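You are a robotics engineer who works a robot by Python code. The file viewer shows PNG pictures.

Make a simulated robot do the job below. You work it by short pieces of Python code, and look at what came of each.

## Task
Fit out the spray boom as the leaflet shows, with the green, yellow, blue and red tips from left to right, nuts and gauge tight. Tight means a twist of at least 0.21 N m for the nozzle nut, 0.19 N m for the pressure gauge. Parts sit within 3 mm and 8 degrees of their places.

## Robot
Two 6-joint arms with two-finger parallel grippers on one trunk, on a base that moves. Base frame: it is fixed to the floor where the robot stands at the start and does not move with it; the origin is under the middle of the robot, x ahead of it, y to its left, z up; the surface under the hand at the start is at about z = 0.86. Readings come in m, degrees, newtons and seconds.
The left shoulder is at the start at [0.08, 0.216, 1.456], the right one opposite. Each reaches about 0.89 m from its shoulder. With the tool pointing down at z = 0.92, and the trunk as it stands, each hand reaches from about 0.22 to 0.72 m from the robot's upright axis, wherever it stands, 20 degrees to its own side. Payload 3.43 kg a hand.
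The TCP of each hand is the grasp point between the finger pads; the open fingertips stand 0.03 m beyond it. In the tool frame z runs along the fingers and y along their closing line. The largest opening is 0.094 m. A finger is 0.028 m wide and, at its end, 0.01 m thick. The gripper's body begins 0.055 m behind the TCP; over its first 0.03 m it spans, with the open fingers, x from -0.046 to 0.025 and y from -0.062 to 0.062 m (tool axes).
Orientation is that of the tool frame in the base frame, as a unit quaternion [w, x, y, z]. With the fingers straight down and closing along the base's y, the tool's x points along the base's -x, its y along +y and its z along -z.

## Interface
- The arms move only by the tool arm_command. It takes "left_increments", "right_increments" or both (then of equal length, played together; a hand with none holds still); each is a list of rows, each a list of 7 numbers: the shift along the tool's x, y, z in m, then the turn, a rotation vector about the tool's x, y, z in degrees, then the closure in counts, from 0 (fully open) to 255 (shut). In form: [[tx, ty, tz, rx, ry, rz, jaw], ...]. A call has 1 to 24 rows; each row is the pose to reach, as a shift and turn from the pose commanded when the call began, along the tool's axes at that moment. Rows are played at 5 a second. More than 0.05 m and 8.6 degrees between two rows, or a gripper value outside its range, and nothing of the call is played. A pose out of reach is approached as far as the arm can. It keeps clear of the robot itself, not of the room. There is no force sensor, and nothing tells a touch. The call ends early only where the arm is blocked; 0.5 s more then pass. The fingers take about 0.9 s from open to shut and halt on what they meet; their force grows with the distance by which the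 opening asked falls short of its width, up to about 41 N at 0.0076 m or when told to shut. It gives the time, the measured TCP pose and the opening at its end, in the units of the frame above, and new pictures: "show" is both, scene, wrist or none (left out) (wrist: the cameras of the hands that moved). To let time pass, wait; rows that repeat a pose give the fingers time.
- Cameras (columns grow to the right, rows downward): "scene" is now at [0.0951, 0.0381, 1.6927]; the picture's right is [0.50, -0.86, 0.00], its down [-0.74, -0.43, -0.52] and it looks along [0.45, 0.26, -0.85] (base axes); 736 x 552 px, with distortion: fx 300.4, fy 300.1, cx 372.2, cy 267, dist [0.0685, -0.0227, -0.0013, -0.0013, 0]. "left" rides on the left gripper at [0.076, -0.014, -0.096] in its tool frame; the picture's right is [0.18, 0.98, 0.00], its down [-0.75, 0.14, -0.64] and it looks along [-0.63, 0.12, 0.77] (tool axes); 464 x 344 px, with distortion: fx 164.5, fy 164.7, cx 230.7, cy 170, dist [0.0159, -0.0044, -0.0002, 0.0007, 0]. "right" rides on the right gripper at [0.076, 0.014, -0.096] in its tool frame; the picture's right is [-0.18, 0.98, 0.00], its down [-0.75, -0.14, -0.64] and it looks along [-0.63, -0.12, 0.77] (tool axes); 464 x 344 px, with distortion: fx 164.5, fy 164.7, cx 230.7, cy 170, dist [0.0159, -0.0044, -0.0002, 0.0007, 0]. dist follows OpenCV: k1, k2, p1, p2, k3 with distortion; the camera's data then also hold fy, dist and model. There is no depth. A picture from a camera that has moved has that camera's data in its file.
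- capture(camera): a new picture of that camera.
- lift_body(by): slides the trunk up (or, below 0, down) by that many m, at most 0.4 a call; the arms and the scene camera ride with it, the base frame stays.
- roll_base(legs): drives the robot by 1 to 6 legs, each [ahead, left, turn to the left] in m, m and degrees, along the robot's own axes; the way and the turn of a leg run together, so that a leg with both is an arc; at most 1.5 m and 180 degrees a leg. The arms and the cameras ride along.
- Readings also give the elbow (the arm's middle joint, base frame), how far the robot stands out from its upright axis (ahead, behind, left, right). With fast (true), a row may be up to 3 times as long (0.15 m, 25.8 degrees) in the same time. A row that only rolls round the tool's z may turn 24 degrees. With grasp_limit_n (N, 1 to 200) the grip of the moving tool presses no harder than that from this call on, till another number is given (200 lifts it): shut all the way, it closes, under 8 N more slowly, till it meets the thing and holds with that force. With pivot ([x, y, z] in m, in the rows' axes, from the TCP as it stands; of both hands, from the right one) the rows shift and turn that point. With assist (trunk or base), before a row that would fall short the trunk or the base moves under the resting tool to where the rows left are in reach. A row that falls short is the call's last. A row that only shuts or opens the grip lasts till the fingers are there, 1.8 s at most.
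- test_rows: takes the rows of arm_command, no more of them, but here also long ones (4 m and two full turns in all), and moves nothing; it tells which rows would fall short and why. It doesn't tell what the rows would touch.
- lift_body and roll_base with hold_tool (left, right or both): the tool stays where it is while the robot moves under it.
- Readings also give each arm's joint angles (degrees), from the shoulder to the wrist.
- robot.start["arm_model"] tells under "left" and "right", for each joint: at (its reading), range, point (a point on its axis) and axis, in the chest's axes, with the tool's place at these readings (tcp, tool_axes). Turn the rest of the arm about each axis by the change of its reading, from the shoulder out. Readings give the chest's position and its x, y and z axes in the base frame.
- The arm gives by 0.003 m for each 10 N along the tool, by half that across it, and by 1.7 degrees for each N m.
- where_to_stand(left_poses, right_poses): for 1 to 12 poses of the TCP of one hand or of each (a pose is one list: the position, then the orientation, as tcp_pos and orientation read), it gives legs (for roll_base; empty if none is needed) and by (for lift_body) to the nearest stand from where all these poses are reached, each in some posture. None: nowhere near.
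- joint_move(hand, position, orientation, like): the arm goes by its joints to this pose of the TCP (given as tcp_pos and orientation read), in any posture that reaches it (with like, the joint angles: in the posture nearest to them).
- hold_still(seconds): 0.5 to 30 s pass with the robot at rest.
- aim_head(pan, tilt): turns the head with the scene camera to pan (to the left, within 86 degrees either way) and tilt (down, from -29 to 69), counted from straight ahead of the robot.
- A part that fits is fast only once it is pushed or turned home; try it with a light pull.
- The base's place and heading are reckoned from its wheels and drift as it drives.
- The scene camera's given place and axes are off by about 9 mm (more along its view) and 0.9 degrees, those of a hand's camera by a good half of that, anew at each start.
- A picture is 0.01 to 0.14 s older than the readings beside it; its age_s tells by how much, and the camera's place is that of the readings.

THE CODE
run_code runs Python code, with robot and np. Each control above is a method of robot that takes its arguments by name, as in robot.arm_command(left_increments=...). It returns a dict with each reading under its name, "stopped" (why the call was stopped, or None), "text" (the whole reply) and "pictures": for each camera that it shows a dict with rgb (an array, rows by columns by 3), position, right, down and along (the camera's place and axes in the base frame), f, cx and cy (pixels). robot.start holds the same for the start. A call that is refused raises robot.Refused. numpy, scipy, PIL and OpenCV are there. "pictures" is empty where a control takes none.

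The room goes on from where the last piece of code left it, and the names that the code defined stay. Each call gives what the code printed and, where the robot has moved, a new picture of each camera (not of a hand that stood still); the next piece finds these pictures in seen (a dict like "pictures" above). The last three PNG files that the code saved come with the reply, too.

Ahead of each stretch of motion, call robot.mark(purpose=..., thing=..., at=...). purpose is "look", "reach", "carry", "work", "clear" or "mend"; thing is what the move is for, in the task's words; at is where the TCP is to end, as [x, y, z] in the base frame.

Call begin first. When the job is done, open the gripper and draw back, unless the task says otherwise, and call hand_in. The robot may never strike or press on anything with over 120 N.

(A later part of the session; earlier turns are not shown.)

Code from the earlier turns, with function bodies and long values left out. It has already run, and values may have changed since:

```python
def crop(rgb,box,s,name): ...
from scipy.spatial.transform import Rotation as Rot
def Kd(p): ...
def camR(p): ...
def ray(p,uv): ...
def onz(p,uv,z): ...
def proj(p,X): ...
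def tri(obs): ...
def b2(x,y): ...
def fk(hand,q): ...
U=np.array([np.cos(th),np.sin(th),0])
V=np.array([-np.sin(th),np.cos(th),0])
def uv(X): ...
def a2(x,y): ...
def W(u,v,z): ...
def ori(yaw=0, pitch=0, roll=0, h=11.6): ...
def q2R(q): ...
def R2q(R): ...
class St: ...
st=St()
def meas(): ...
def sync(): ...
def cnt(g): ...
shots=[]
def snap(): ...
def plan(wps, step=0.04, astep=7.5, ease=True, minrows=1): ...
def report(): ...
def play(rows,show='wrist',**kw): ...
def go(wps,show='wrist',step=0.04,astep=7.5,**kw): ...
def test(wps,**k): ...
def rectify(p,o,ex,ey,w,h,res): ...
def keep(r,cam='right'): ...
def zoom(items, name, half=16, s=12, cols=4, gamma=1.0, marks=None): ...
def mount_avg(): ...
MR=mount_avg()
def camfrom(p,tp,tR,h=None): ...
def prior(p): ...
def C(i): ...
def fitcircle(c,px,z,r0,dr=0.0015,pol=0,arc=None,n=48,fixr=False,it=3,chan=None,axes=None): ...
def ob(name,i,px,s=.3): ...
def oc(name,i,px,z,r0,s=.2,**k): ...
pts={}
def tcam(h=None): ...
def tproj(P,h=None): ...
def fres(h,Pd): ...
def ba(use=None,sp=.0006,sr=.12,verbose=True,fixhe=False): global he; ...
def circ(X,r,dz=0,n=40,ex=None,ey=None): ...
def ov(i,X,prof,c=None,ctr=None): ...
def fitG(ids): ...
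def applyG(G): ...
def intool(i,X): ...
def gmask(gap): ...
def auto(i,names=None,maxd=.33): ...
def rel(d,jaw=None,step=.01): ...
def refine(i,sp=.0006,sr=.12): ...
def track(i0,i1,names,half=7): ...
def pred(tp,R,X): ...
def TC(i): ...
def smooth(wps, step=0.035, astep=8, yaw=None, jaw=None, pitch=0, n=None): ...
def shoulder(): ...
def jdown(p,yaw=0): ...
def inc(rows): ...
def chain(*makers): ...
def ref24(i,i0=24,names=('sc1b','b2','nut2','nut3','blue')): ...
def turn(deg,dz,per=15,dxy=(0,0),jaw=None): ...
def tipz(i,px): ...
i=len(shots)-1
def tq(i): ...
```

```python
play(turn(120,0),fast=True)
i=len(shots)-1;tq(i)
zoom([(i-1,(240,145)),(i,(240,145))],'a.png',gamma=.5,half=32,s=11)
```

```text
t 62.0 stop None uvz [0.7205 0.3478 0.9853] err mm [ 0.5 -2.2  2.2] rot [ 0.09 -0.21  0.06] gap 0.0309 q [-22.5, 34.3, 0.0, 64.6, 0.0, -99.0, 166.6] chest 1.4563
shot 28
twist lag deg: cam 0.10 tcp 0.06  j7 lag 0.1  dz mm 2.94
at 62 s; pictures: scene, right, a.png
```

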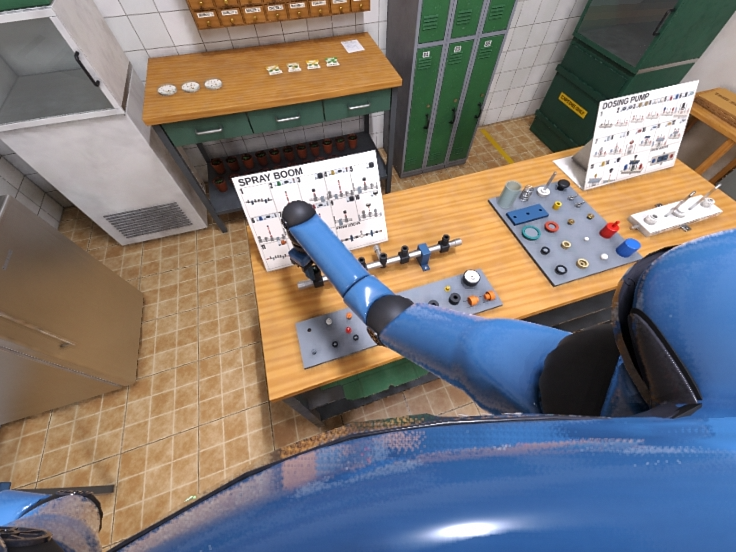

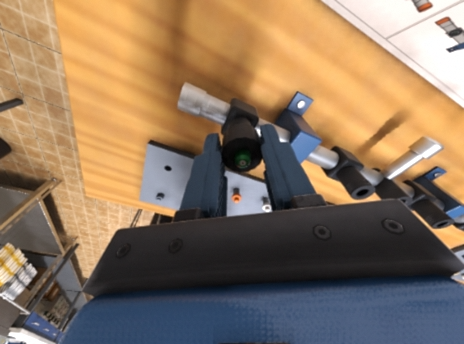

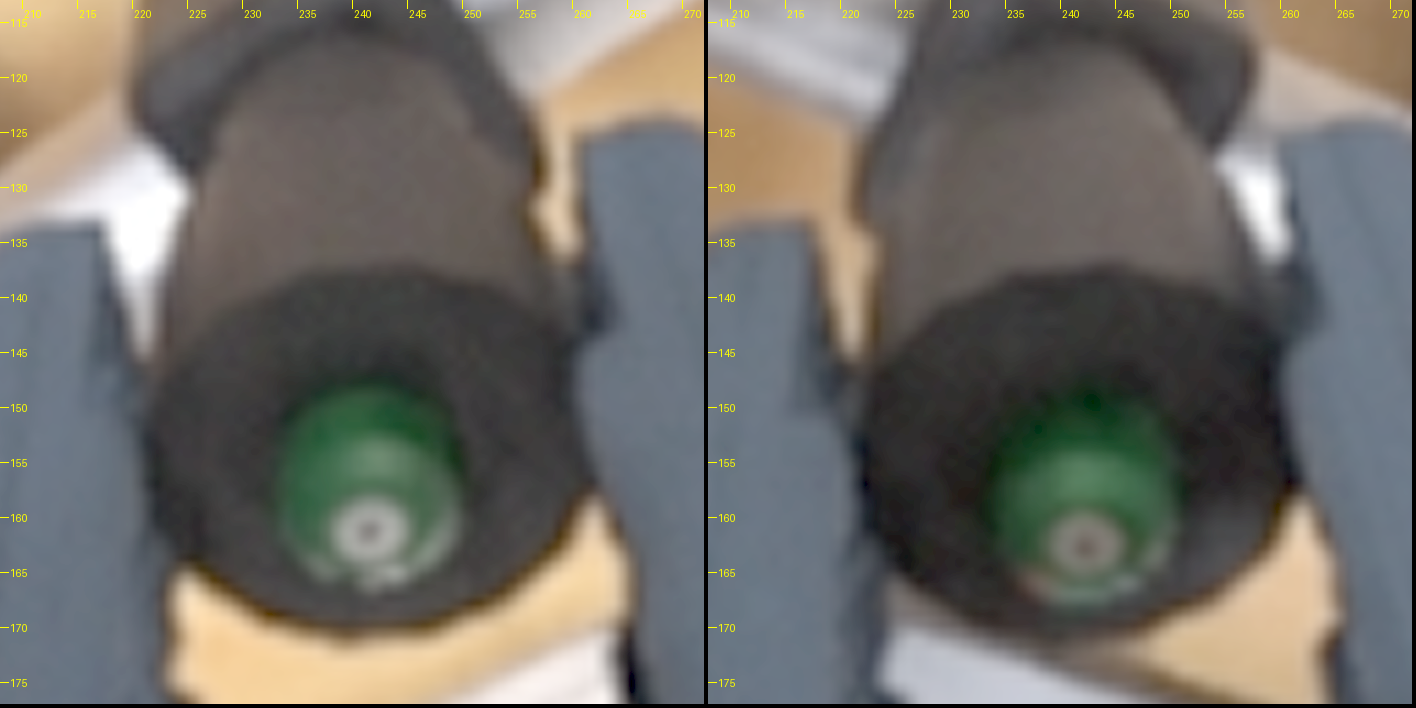

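```python
print(tipz(28,(242.3,162.6)))
def rewind(deg,dxy=(0,0),dz=0,g=.042,lim=14):
    rows=chain(lambda:plan([(None,None,cnt(g))]),lambda:turn(-deg,dz,per=23.9,dxy=dxy),lambda:plan([(None,None,None),(None,None,255)]))
    return play(rows,fast=True,grasp_limit_n=lim,show=None)
rewind(330,dxy=(-.2,.5))
play(turn(180,1.2),fast=True)
i=len(shots)-1;tq(i)
zoom([(i-1,(240,145)),(i,(240,145))],'a.png',gamma=.5,half=32,s=11)
```

```text
[ 0.0052 -0.073   4.6611]
t 67.0 stop None uvz [0.719  0.3485 0.9832] err mm [-0.8 -2.1  0.1] rot [-0.11 -0.02  0.11] gap 0.0318 q [-22.7, 34.1, 0.0, 64.5, -0.1, -98.7, -163.4] chest 1.4574
t 69.9 stop None uvz [0.7206 0.3493 0.9822] err mm [ 0.8 -1.2  0.3] rot [-0.11 -0.02  0.35] gap 0.0318 q [-22.6, 34.1, 0.0, 64.5, 0.1, -98.5, 16.8] chest 1.4555
shot 29
twist lag deg: cam 0.28 tcp 0.35  j7 lag 0.2  dz mm -0.19
at 70 s; pictures: scene, right, a.png
```

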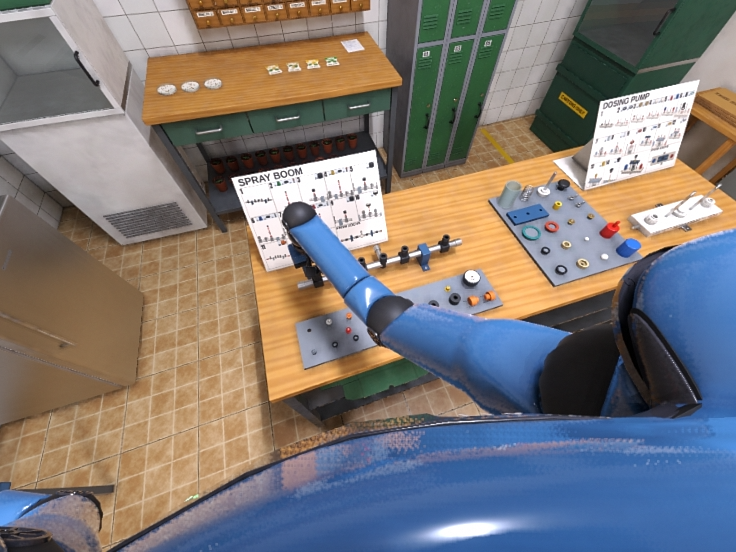

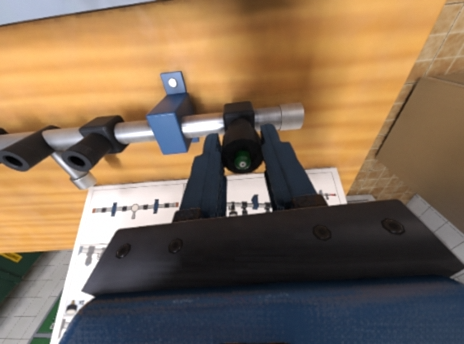

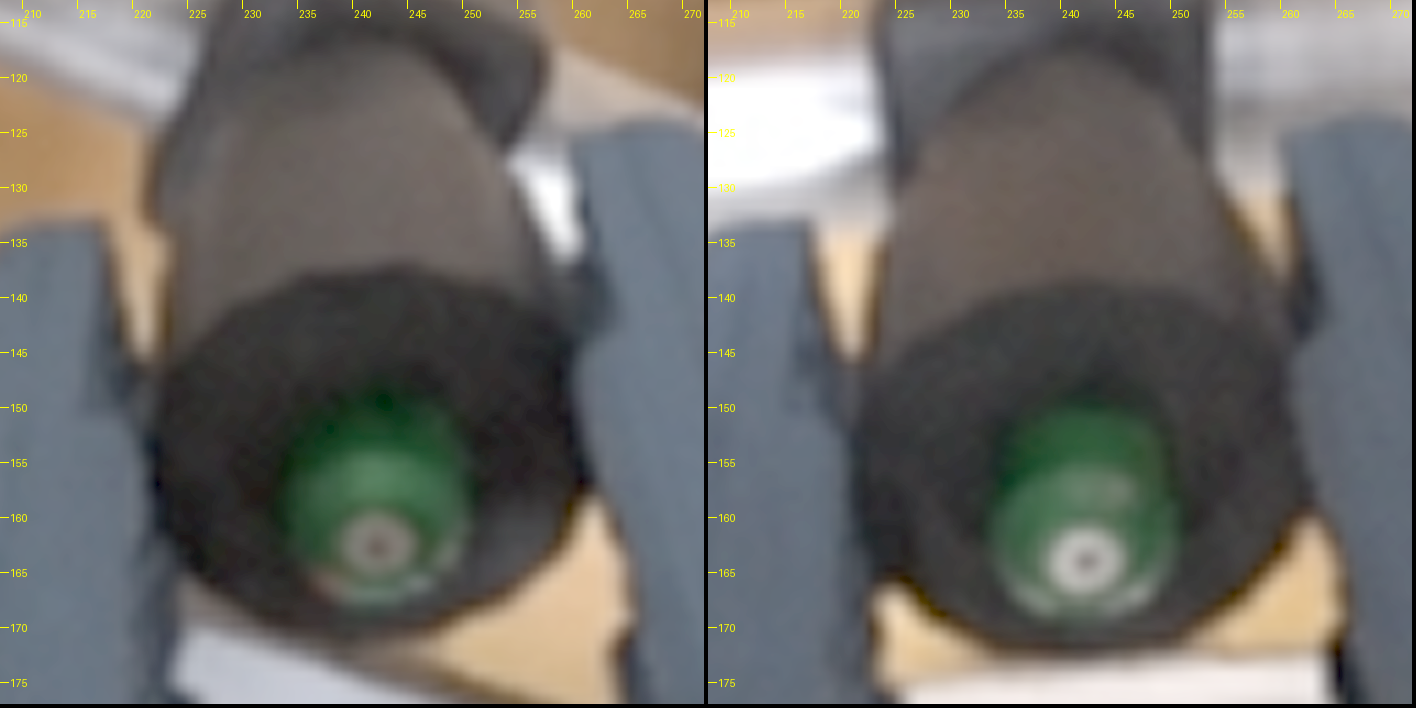

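```python
play(turn(150,1.0),fast=True)
i=len(shots)-1;tq(i)
zoom([(i-1,(240,145)),(i,(240,145))],'a.png',gamma=.5,half=32,s=11)
```

```text
t 72.2 stop None uvz [0.7188 0.3473 0.9825] err mm [-0.9 -3.3  1.6] rot [0.   0.   0.06] gap 0.0318 q [-22.6, 34.1, 0.0, 64.3, 0.0, -98.4, 166.7] chest 1.4555
shot 30
twist lag deg: cam 0.13 tcp 0.06  j7 lag 0.1  dz mm 1.53
at 72 s; pictures: scene, right, a.png
```

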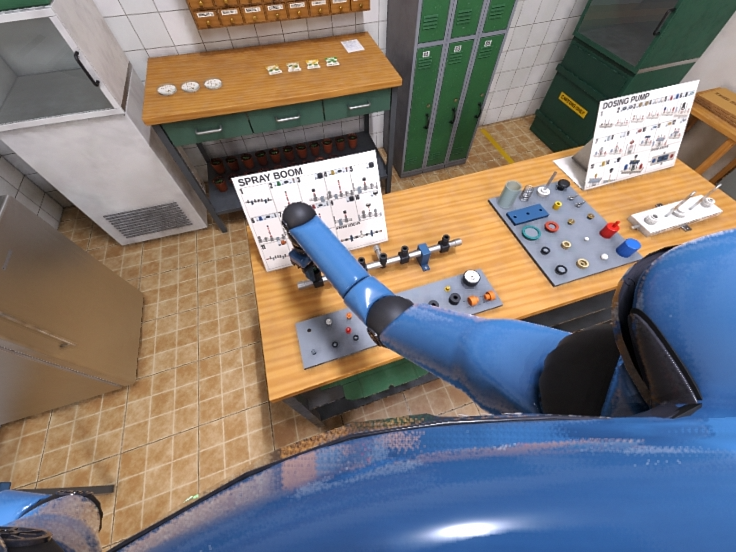

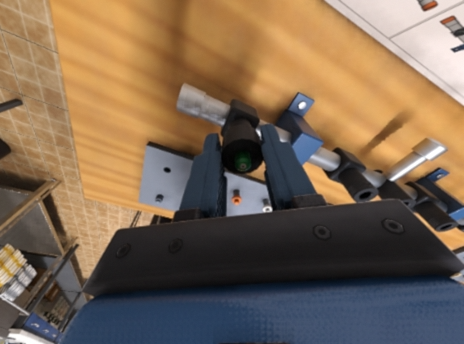

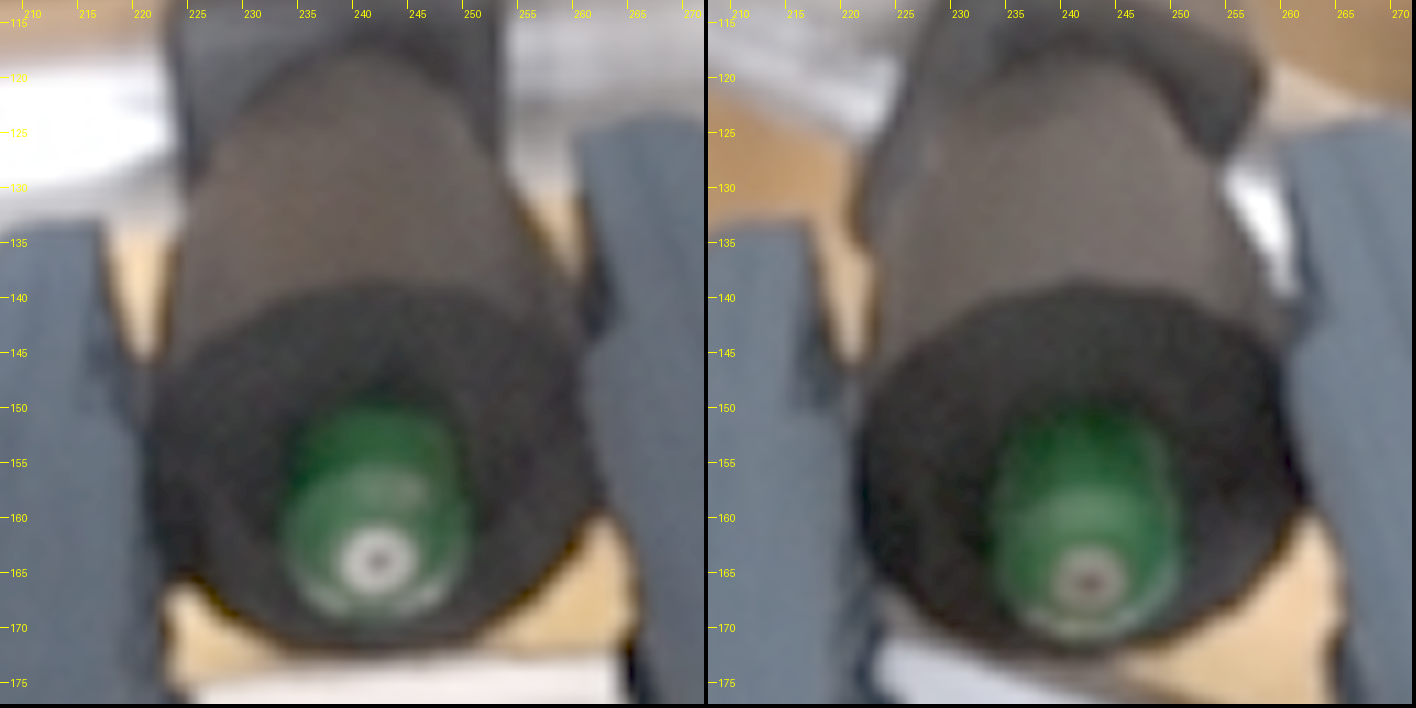

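```python
print(tipz(30,(242.6,165.9)))
rewind(330,dxy=(0,.4))
play(turn(120,.5),fast=True)
i=len(shots)-1;tq(i)
zoom([(i-1,(240,145)),(i,(240,145))],'a.png',gamma=.5,half=32,s=11)
```

```text
[ 0.0043 -0.0606  0.9271]
t 77.2 stop None uvz [0.7193 0.3476 0.9821] err mm [-0.4 -3.4  1.2] rot [ 0.24 -0.08 -0.12] gap 0.0314 q [-22.6, 34.2, 0.0, 64.0, 0.1, -98.3, -163.6] chest 1.4562
t 79.2 stop None uvz [0.7198 0.349  0.9804] err mm [ 0.1 -2.   0. ] rot [ 0.18  0.14 -0.38] gap 0.0314 q [-22.7, 34.0, 0.0, 64.3, -0.2, -98.2, -43.8] chest 1.4562
shot 31
twist lag deg: cam -0.42 tcp -0.38  j7 lag 359.5  dz mm 0.63
at 79 s; pictures: scene, right, a.png
```

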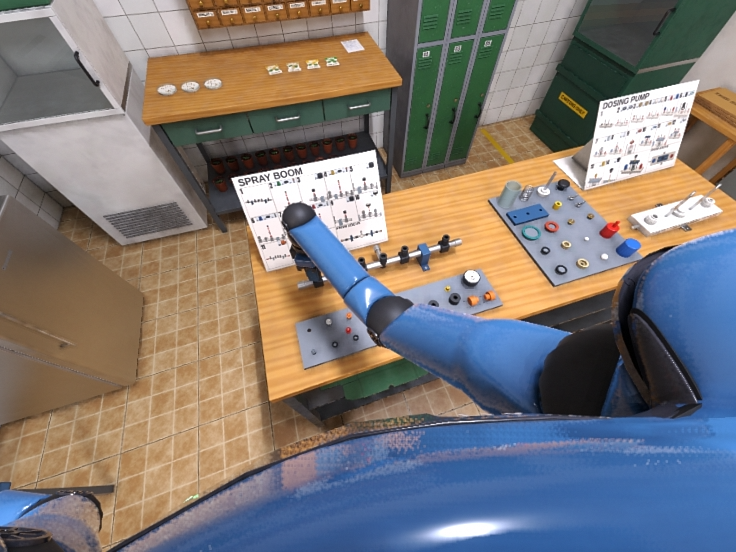

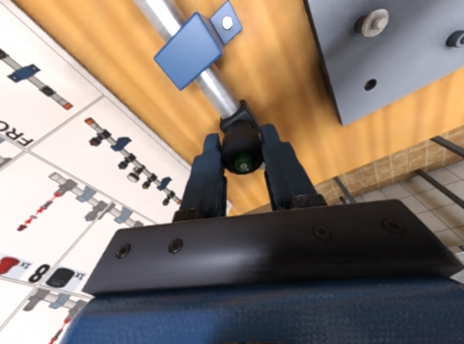

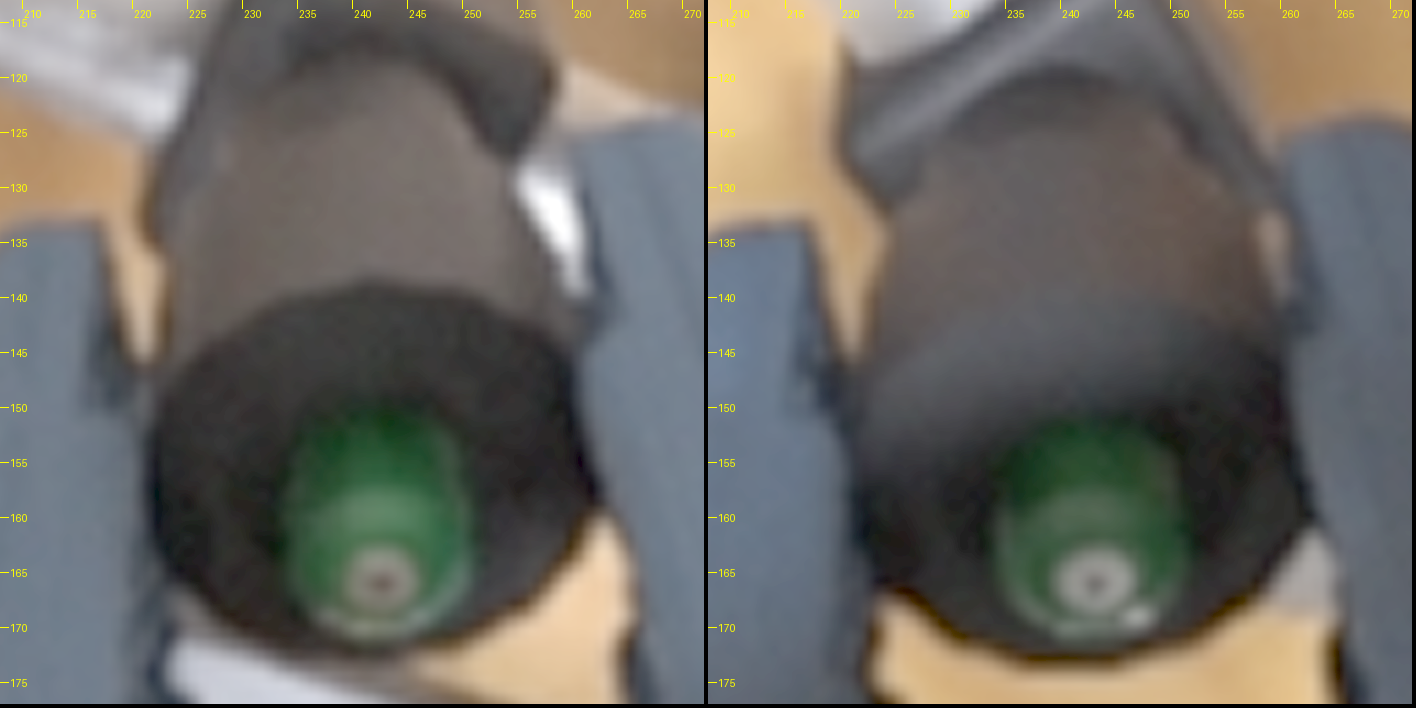

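```python
play(turn(30,.1,per=7.5))
i=len(shots)-1;tq(i)
zoom([(i-1,(240,145)),(i,(240,145))],'a.png',gamma=.5,half=32,s=11)
```

```text
t 80.3 stop None uvz [0.7198 0.349  0.9802] err mm [ 0.1 -2.  -0.1] rot [ 0.05 -0.1  -0.05] gap 0.0314 q [-22.7, 33.9, 0.0, 64.5, -0.1, -98.1, -13.6] chest 1.4562
shot 32
twist lag deg: cam -0.06 tcp -0.05  j7 lag 359.7  dz mm -0.17
at 80 s; pictures: scene, right, a.png
```

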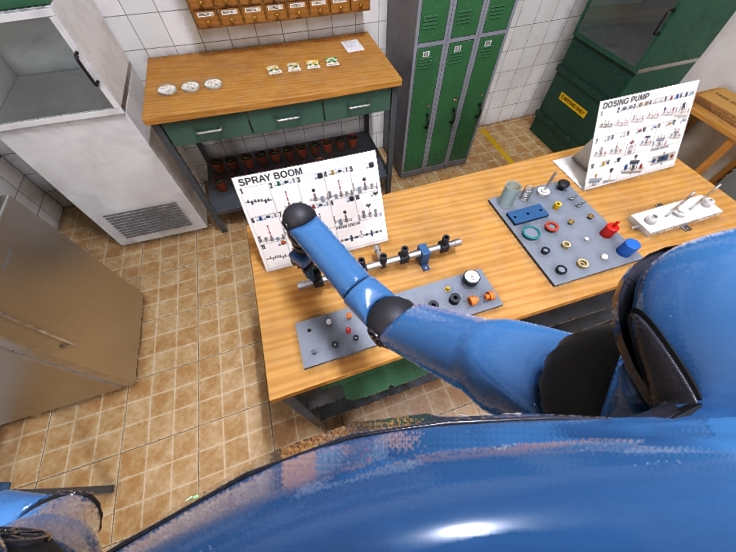

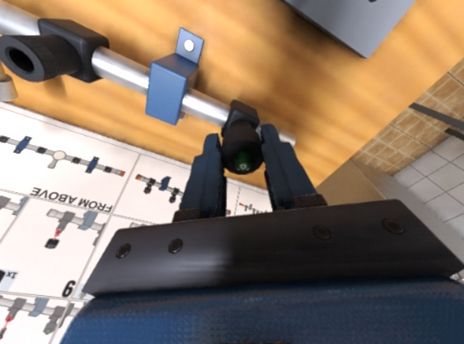

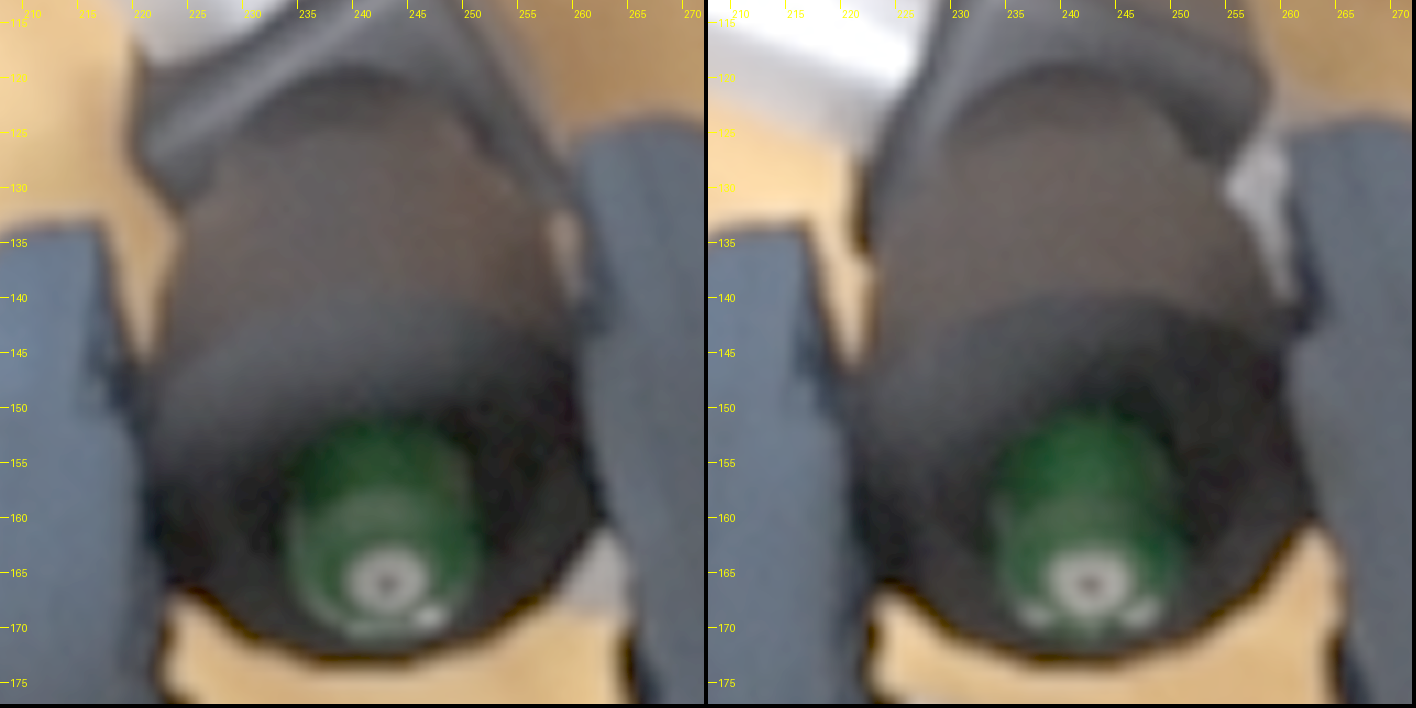

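```python
play(turn(90,.5),fast=True)
i=len(shots)-1;tq(i)
zoom([(i-1,(240,145)),(i,(240,145))],'a.png',gamma=.5,half=32,s=11)
```

```text
t 81.9 stop None uvz [0.7198 0.3492 0.9799] err mm [ 0.1 -1.8  0.1] rot [-0.04 -0.11 -0.2 ] gap 0.0314 q [-22.7, 34.1, 0.0, 64.0, -0.2, -98.1, 76.4] chest 1.4561
shot 33
twist lag deg: cam -0.23 tcp -0.20  j7 lag 359.7  dz mm 0.77
at 82 s; pictures: scene, right, a.png
```

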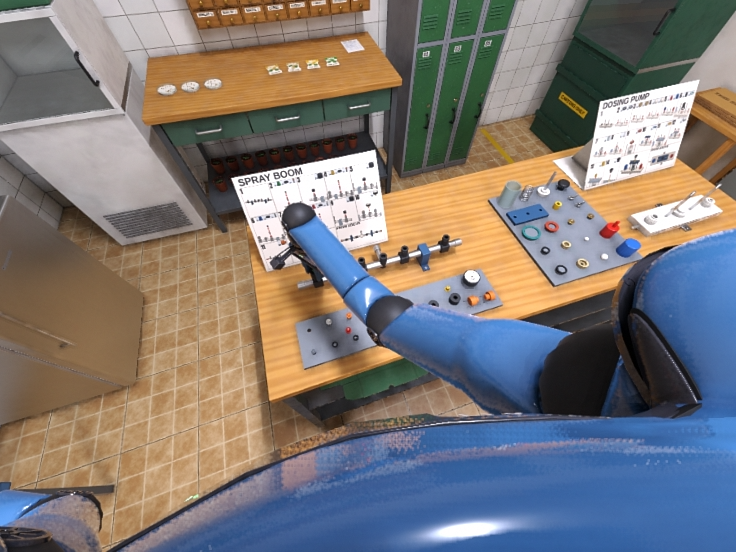

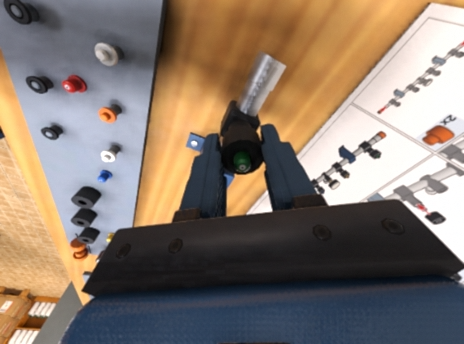

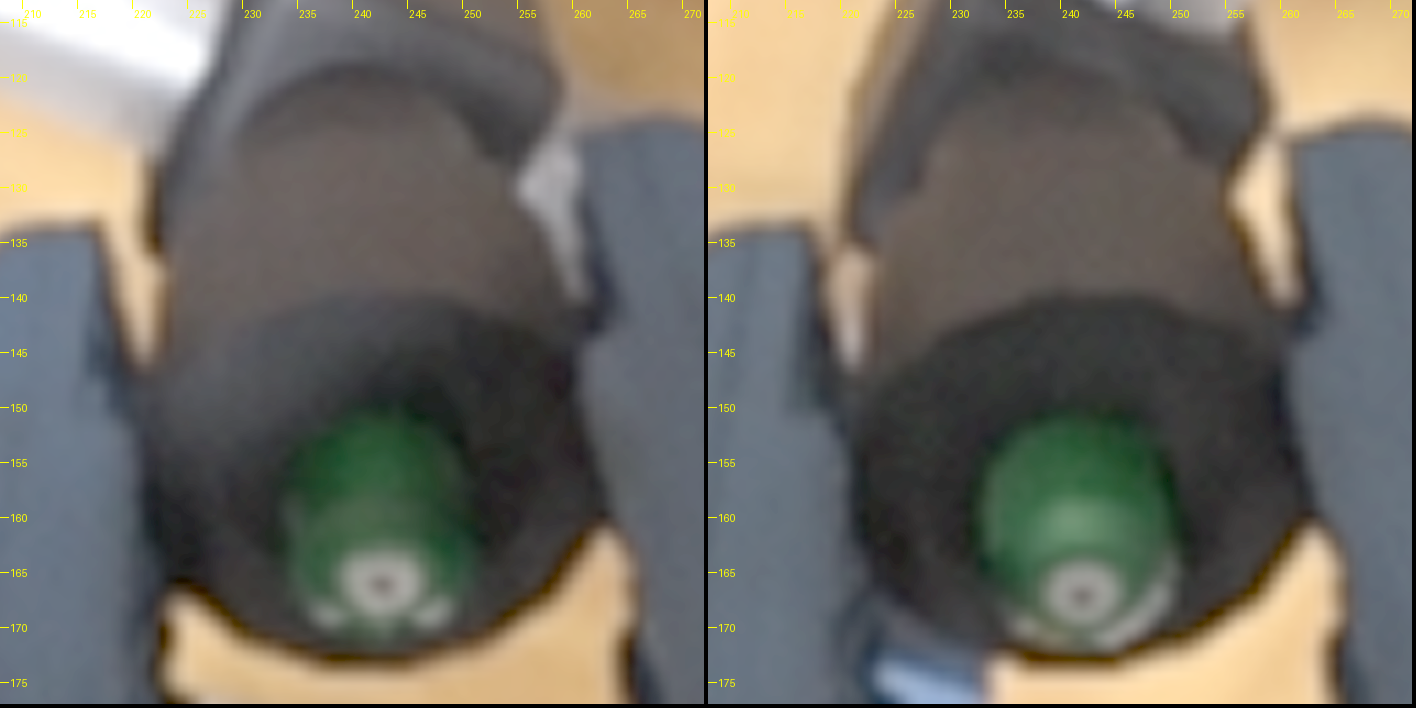

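```python
play(turn(90,.4),fast=True)
i=len(shots)-1;tq(i)
zoom([(28,(240,145)),(30,(240,145)),(i,(240,145))],'a.png',gamma=.5,half=32,s=8)
```

```text
t 83.5 stop None uvz [0.7196 0.348  0.9795] err mm [-0.1 -3.   0.1] rot [-0.21 -0.09  0.06] gap 0.0314 q [-22.7, 34.1, 0.0, 63.9, -0.1, -98.0, 166.6] chest 1.4562
shot 34
twist lag deg: cam 0.12 tcp 0.06  j7 lag 359.9  dz mm 0.61
at 83 s; pictures: scene, right, a.png
```

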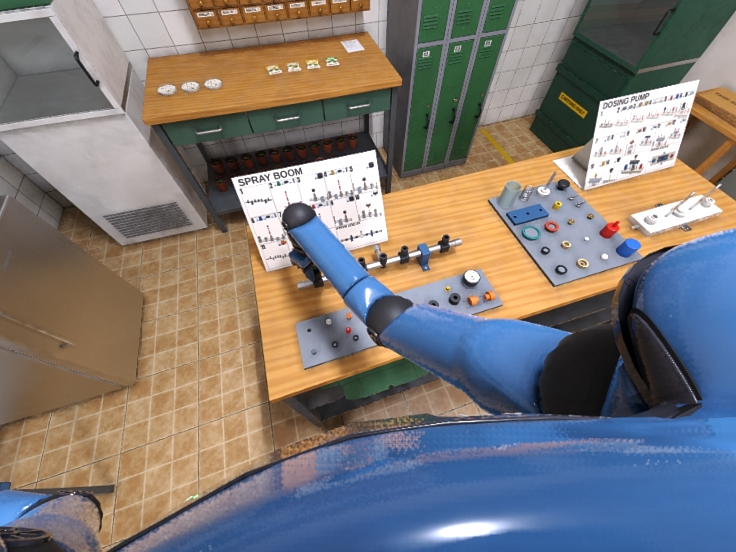

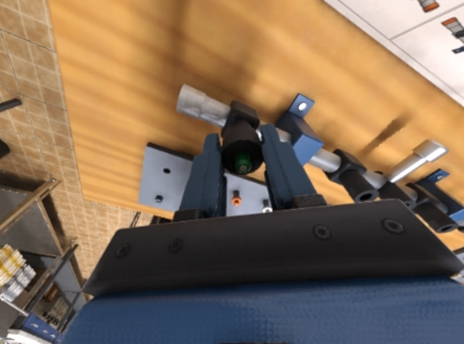

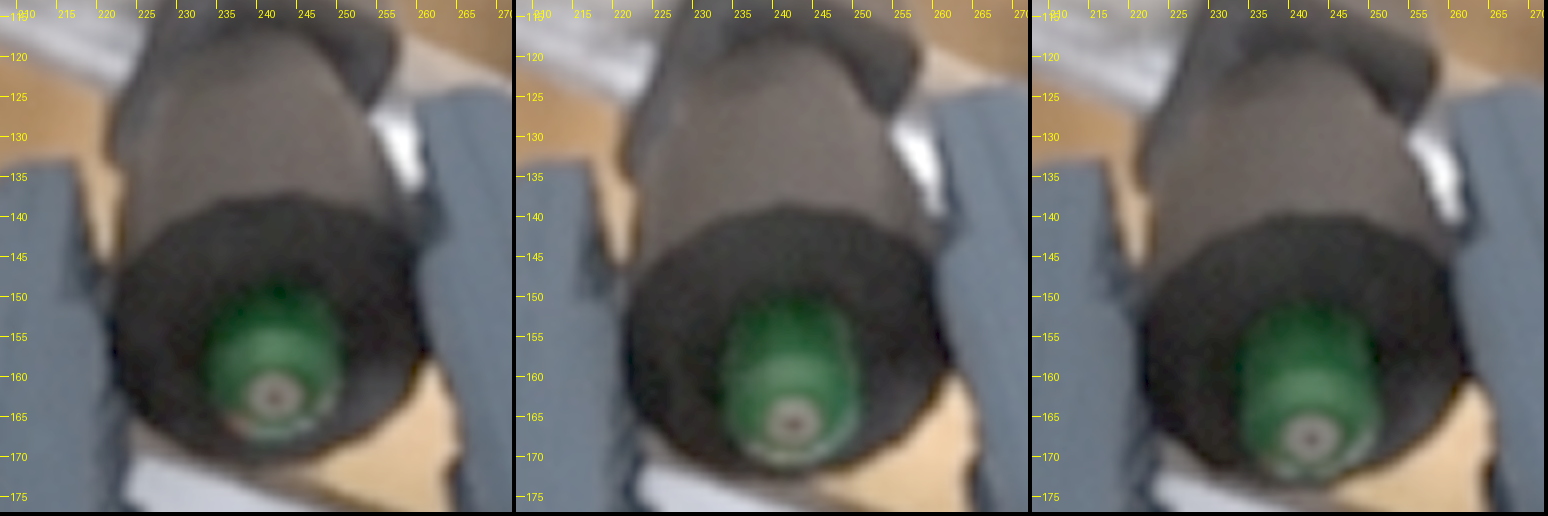

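```python
def facets(i,z0,plot=False):
    c=TC(i);f=fitcircle(c,[0,0,z0],0,.0155,arc=[(-52,52),(115,245)],n=180,dr=.0016,it=2)
    E=np.array([onz(c,e,z0) for e in f['E']])-f['X'];a=np.arctan2(E[:,1],E[:,0]);r=np.hypot(E[:,0],E[:,1])*1e3;r-=np.median(r);ok=np.abs(r)<.5
    out=[]
    for n in (12,14,16,18,20):
        A=np.c_[np.cos(n*a),np.sin(n*a),np.ones_like(a),np.cos(a),np.sin(a),np.cos(2*a),np.sin(2*a)];x=np.linalg.lstsq(A[ok],r[ok],rcond=None)[0]
        out.append('n%d %.2f@%.1f'%(n,np.hypot(*x[:2]),np.degrees(np.arctan2(x[1],x[0]))/n))
    print(i,shots[i]['gap'],np.round(f['X']*1e3,2),round(f['r']*2e3,1),'  '.join(out))
for i,z in [(24,12.8),(25,12.8),(26,13.3),(27,13.3),(28,13.3),(29,11.3),(30,11.3),(31,10.2),(32,10.2),(33,10.2),(34,10.2)]: facets(i,z*1e-3)
```

```text
24 0.031 [-0.19 -0.04 12.8 ] 31.1 n12 0.09@5.1  n14 0.05@-7.7  n16 0.15@-6.0  n18 0.04@-3.2  n20 0.06@3.6
25 0.031 [-0.21 -0.05 12.8 ] 31.2 n12 0.07@4.3  n14 0.06@-6.6  n16 0.17@-5.8  n18 0.06@-4.0  n20 0.06@3.3
26 0.0309 [ 0.02 -0.05 13.3 ] 31.5 n12 0.02@-4.1  n14 0.08@-9.5  n16 0.12@-7.1  n18 0.08@-3.0  n20 0.02@-8.3
27 0.0309 [-0.04 -0.1  13.3 ] 31.2 n12 0.02@-3.7  n14 0.10@-8.7  n16 0.20@-7.1  n18 0.11@-5.3  n20 0.03@7.5
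28 0.0309 [-0.1  -0.01 13.3 ] 31.2 n12 0.03@-4.1  n14 0.05@-6.4  n16 0.19@-7.5  n18 0.11@-6.5  n20 0.03@6.4
29 0.0318 [-0.3  -0.19 11.3 ] 31.7 n12 0.12@-2.1  n14 0.02@6.4  n16 0.11@10.0  n18 0.10@7.2  n20 0.01@6.2
30 0.0318 [-0.29 -0.13 11.3 ] 31.5 n12 0.06@-9.2  n14 0.08@7.1  n16 0.17@7.9  n18 0.09@5.8  n20 0.06@1.2
31 0.0314 [-0.18 -0.06 10.2 ] 31.4 n12 0.05@-14.0  n14 0.05@3.0  n16 0.15@-0.4  n18 0.09@-0.1  n20 0.06@-8.5
32 0.0314 [-0.22 -0.   10.2 ] 31.2 n12 0.04@-12.5  n14 0.05@0.9  n16 0.16@0.8  n18 0.11@0.6  n20 0.03@-7.9
33 0.0314 [-0.23 -0.09 10.2 ] 31.1 n12 0.05@-14.1  n14 0.12@-1.8  n16 0.18@-0.3  n18 0.09@0.9  n20 0.07@-8.2
34 0.0314 [-0.33 -0.07 10.2 ] 31.3 n12 0.03@-0.3  n14 0.12@0.8  n16 0.15@0.3  n18 0.08@-0.9  n20 0.04@-6.4
at 83 s; pictures: none, as the robot has not moved
```

```python
rewind(330,dxy=(0,.4))
play(turn(100,.4),fast=True)
i=len(shots)-1;tq(i);facets(i,.010)
zoom([(31,(240,145)),(i,(240,145))],'a.png',gamma=.5,half=32,s=8)
```

```text
t 88.4 stop None uvz [0.7195 0.3479 0.9794] err mm [-0.3 -3.4  0. ] rot [ 0.13 -0.1  -0.12] gap 0.0313 q [-22.6, 34.2, 0.0, 63.7, 0.1, -98.1, -163.7] chest 1.4562
t 90.3 stop None uvz [0.7195 0.348  0.979 ] err mm [-0.2 -3.3 -0. ] rot [ 0.24  0.1  -0.43] gap 0.0313 q [-22.7, 34.0, 0.0, 64.1, -0.1, -97.9, -63.8] chest 1.4562
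shot 35
twist lag deg: cam -0.29 tcp -0.43  j7 lag 359.5  dz mm 0.02
35 0.0313 [ 0.23  0.04 10.  ] 31.5 n12 0.02@-11.7  n14 0.03@-10.3  n16 0.13@-7.9  n18 0.08@-6.6  n20 0.05@6.3
at 90 s; pictures: scene, right, a.png
```

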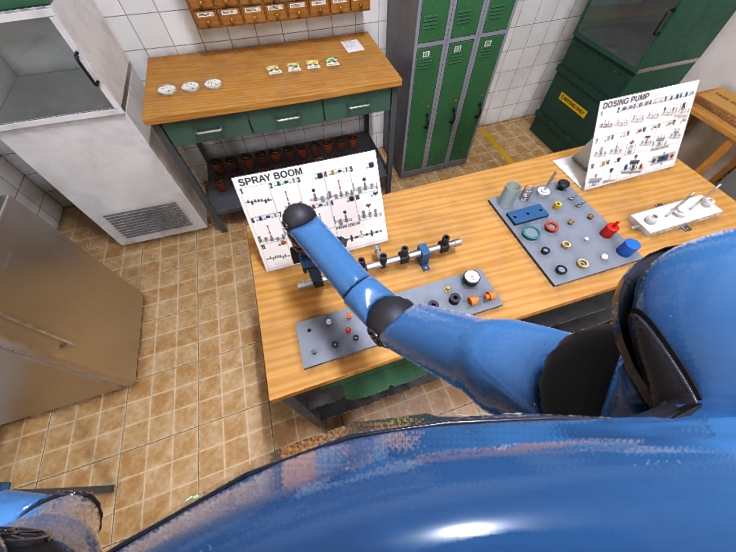

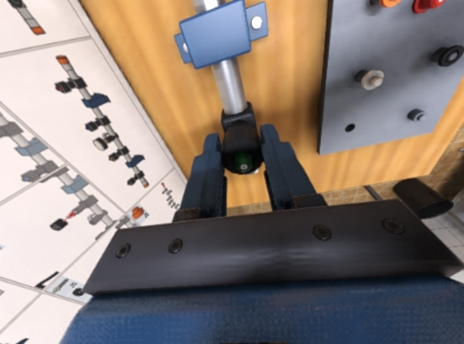

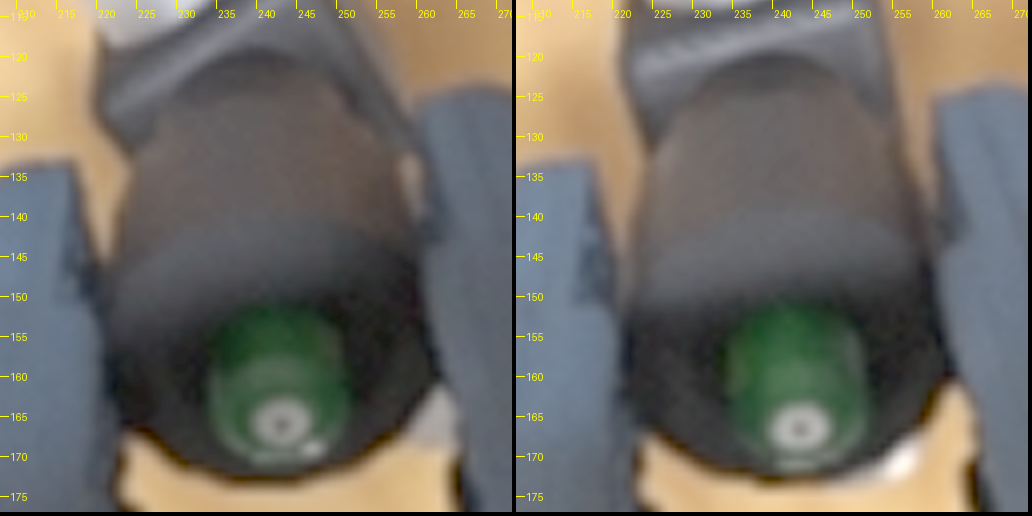

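```python
play(turn(110,.4,dxy=(0,-1.8)),fast=True)
i=len(shots)-1;tq(i);facets(i,.010)
zoom([(27,(240,145)),(i,(240,145))],'a.png',gamma=.5,half=32,s=8)
```

```text
t 92.4 stop None uvz [0.7194 0.3483 0.9785] err mm [-0.3 -1.3 -0.1] rot [-0.09  0.24 -0.23] gap 0.031 q [-22.5, 34.1, 0.0, 63.8, 0.1, -98.0, 46.3] chest 1.4557
shot 36
twist lag deg: cam -0.18 tcp -0.23  j7 lag 359.8  dz mm 0.08
36 0.031 [-1.16 -0.09 10.  ] 31.4 n12 0.02@-6.9  n14 0.06@-7.3  n16 0.11@-6.4  n18 0.11@-4.1  n20 0.04@1.2
at 92 s; pictures: scene, right, a.png
```

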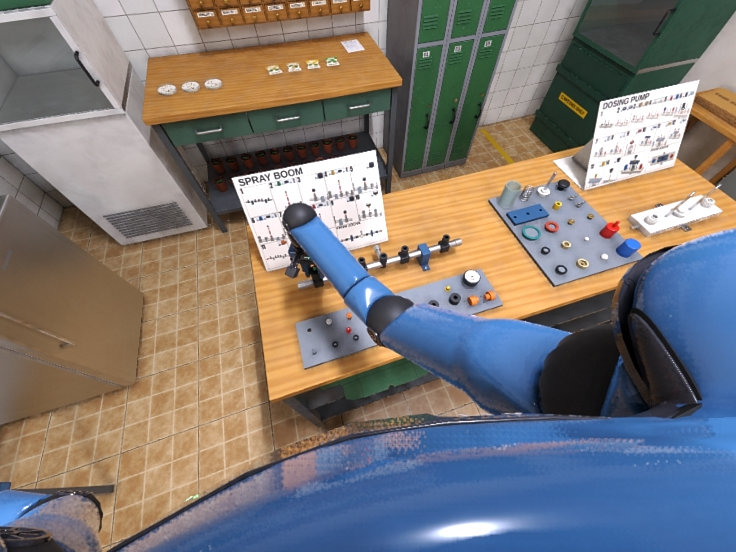

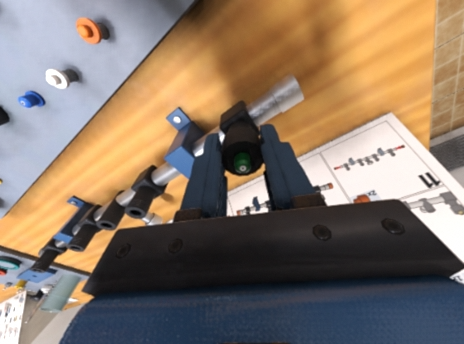

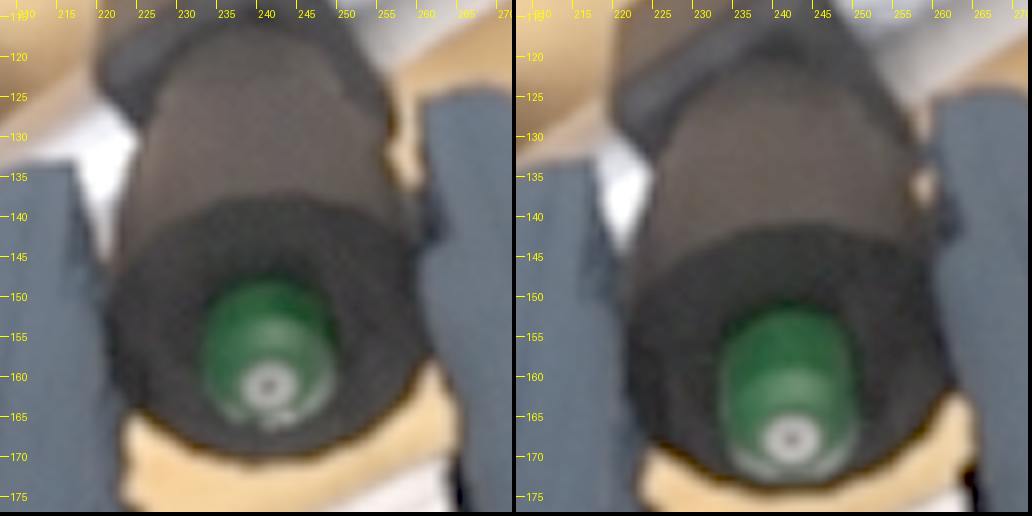

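```python
play(turn(11,0,per=5.5))
i=len(shots)-1;tq(i);facets(i,.010)
zoom([(i-1,(240,145)),(i,(240,145))],'a.png',gamma=.5,half=32,s=11)
```

```text
t 93.2 stop None uvz [0.719  0.3474 0.9793] err mm [-0.7 -2.2  0.7] rot [ 0.05  0.22 -0.33] gap 0.0314 q [-22.5, 34.3, 0.0, 63.4, 0.1, -97.9, 57.0] chest 1.4557
shot 37
twist lag deg: cam -0.36 tcp -0.33  j7 lag 359.5  dz mm 0.83
37 0.0314 [ 0.26 -0.09 10.  ] 31.4 n12 0.03@-0.5  n14 0.06@9.2  n16 0.15@10.4  n18 0.10@9.3  n20 0.01@-5.4
at 93 s; pictures: scene, right, a.png
```

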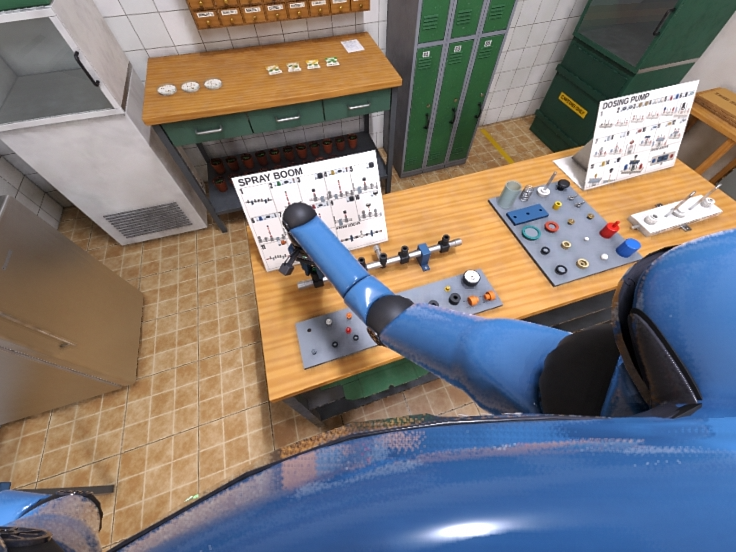

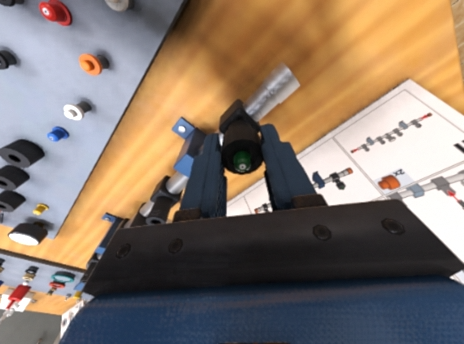

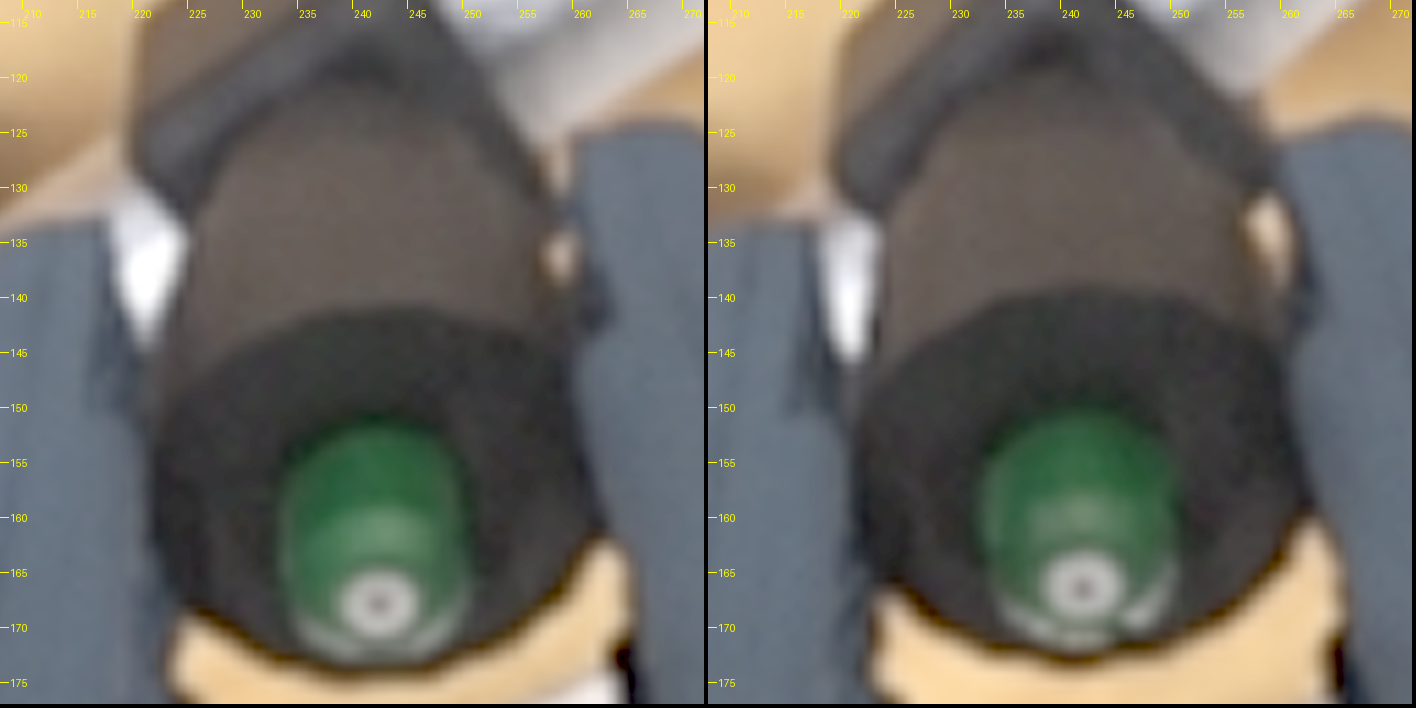

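```python
play(chain(lambda:plan([(None,None,255),(None,None,255)]),lambda:turn(16,0,per=4)),grasp_limit_n=28)
i=len(shots)-1;tq(i);facets(i,.010)
zoom([(i-1,(240,145)),(i,(240,145))],'a.png',gamma=.5,half=32,s=11)
```

```text
t 94.7 stop None uvz [0.7188 0.3477 0.9794] err mm [-0.9 -1.9  0.8] rot [ 0.19  0.18 -0.61] gap 0.0314 q [-22.5, 34.2, 0.0, 63.7, 0.2, -98.0, 72.8] chest 1.4556
shot 38
twist lag deg: cam -0.63 tcp -0.61  j7 lag 359.3  dz mm 0.72
38 0.0314 [-0.12 -0.04 10.  ] 31.3 n12 0.03@-2.3  n14 0.09@2.0  n16 0.13@3.6  n18 0.10@3.1  n20 0.01@-2.2
at 95 s; pictures: scene, right, a.png
```

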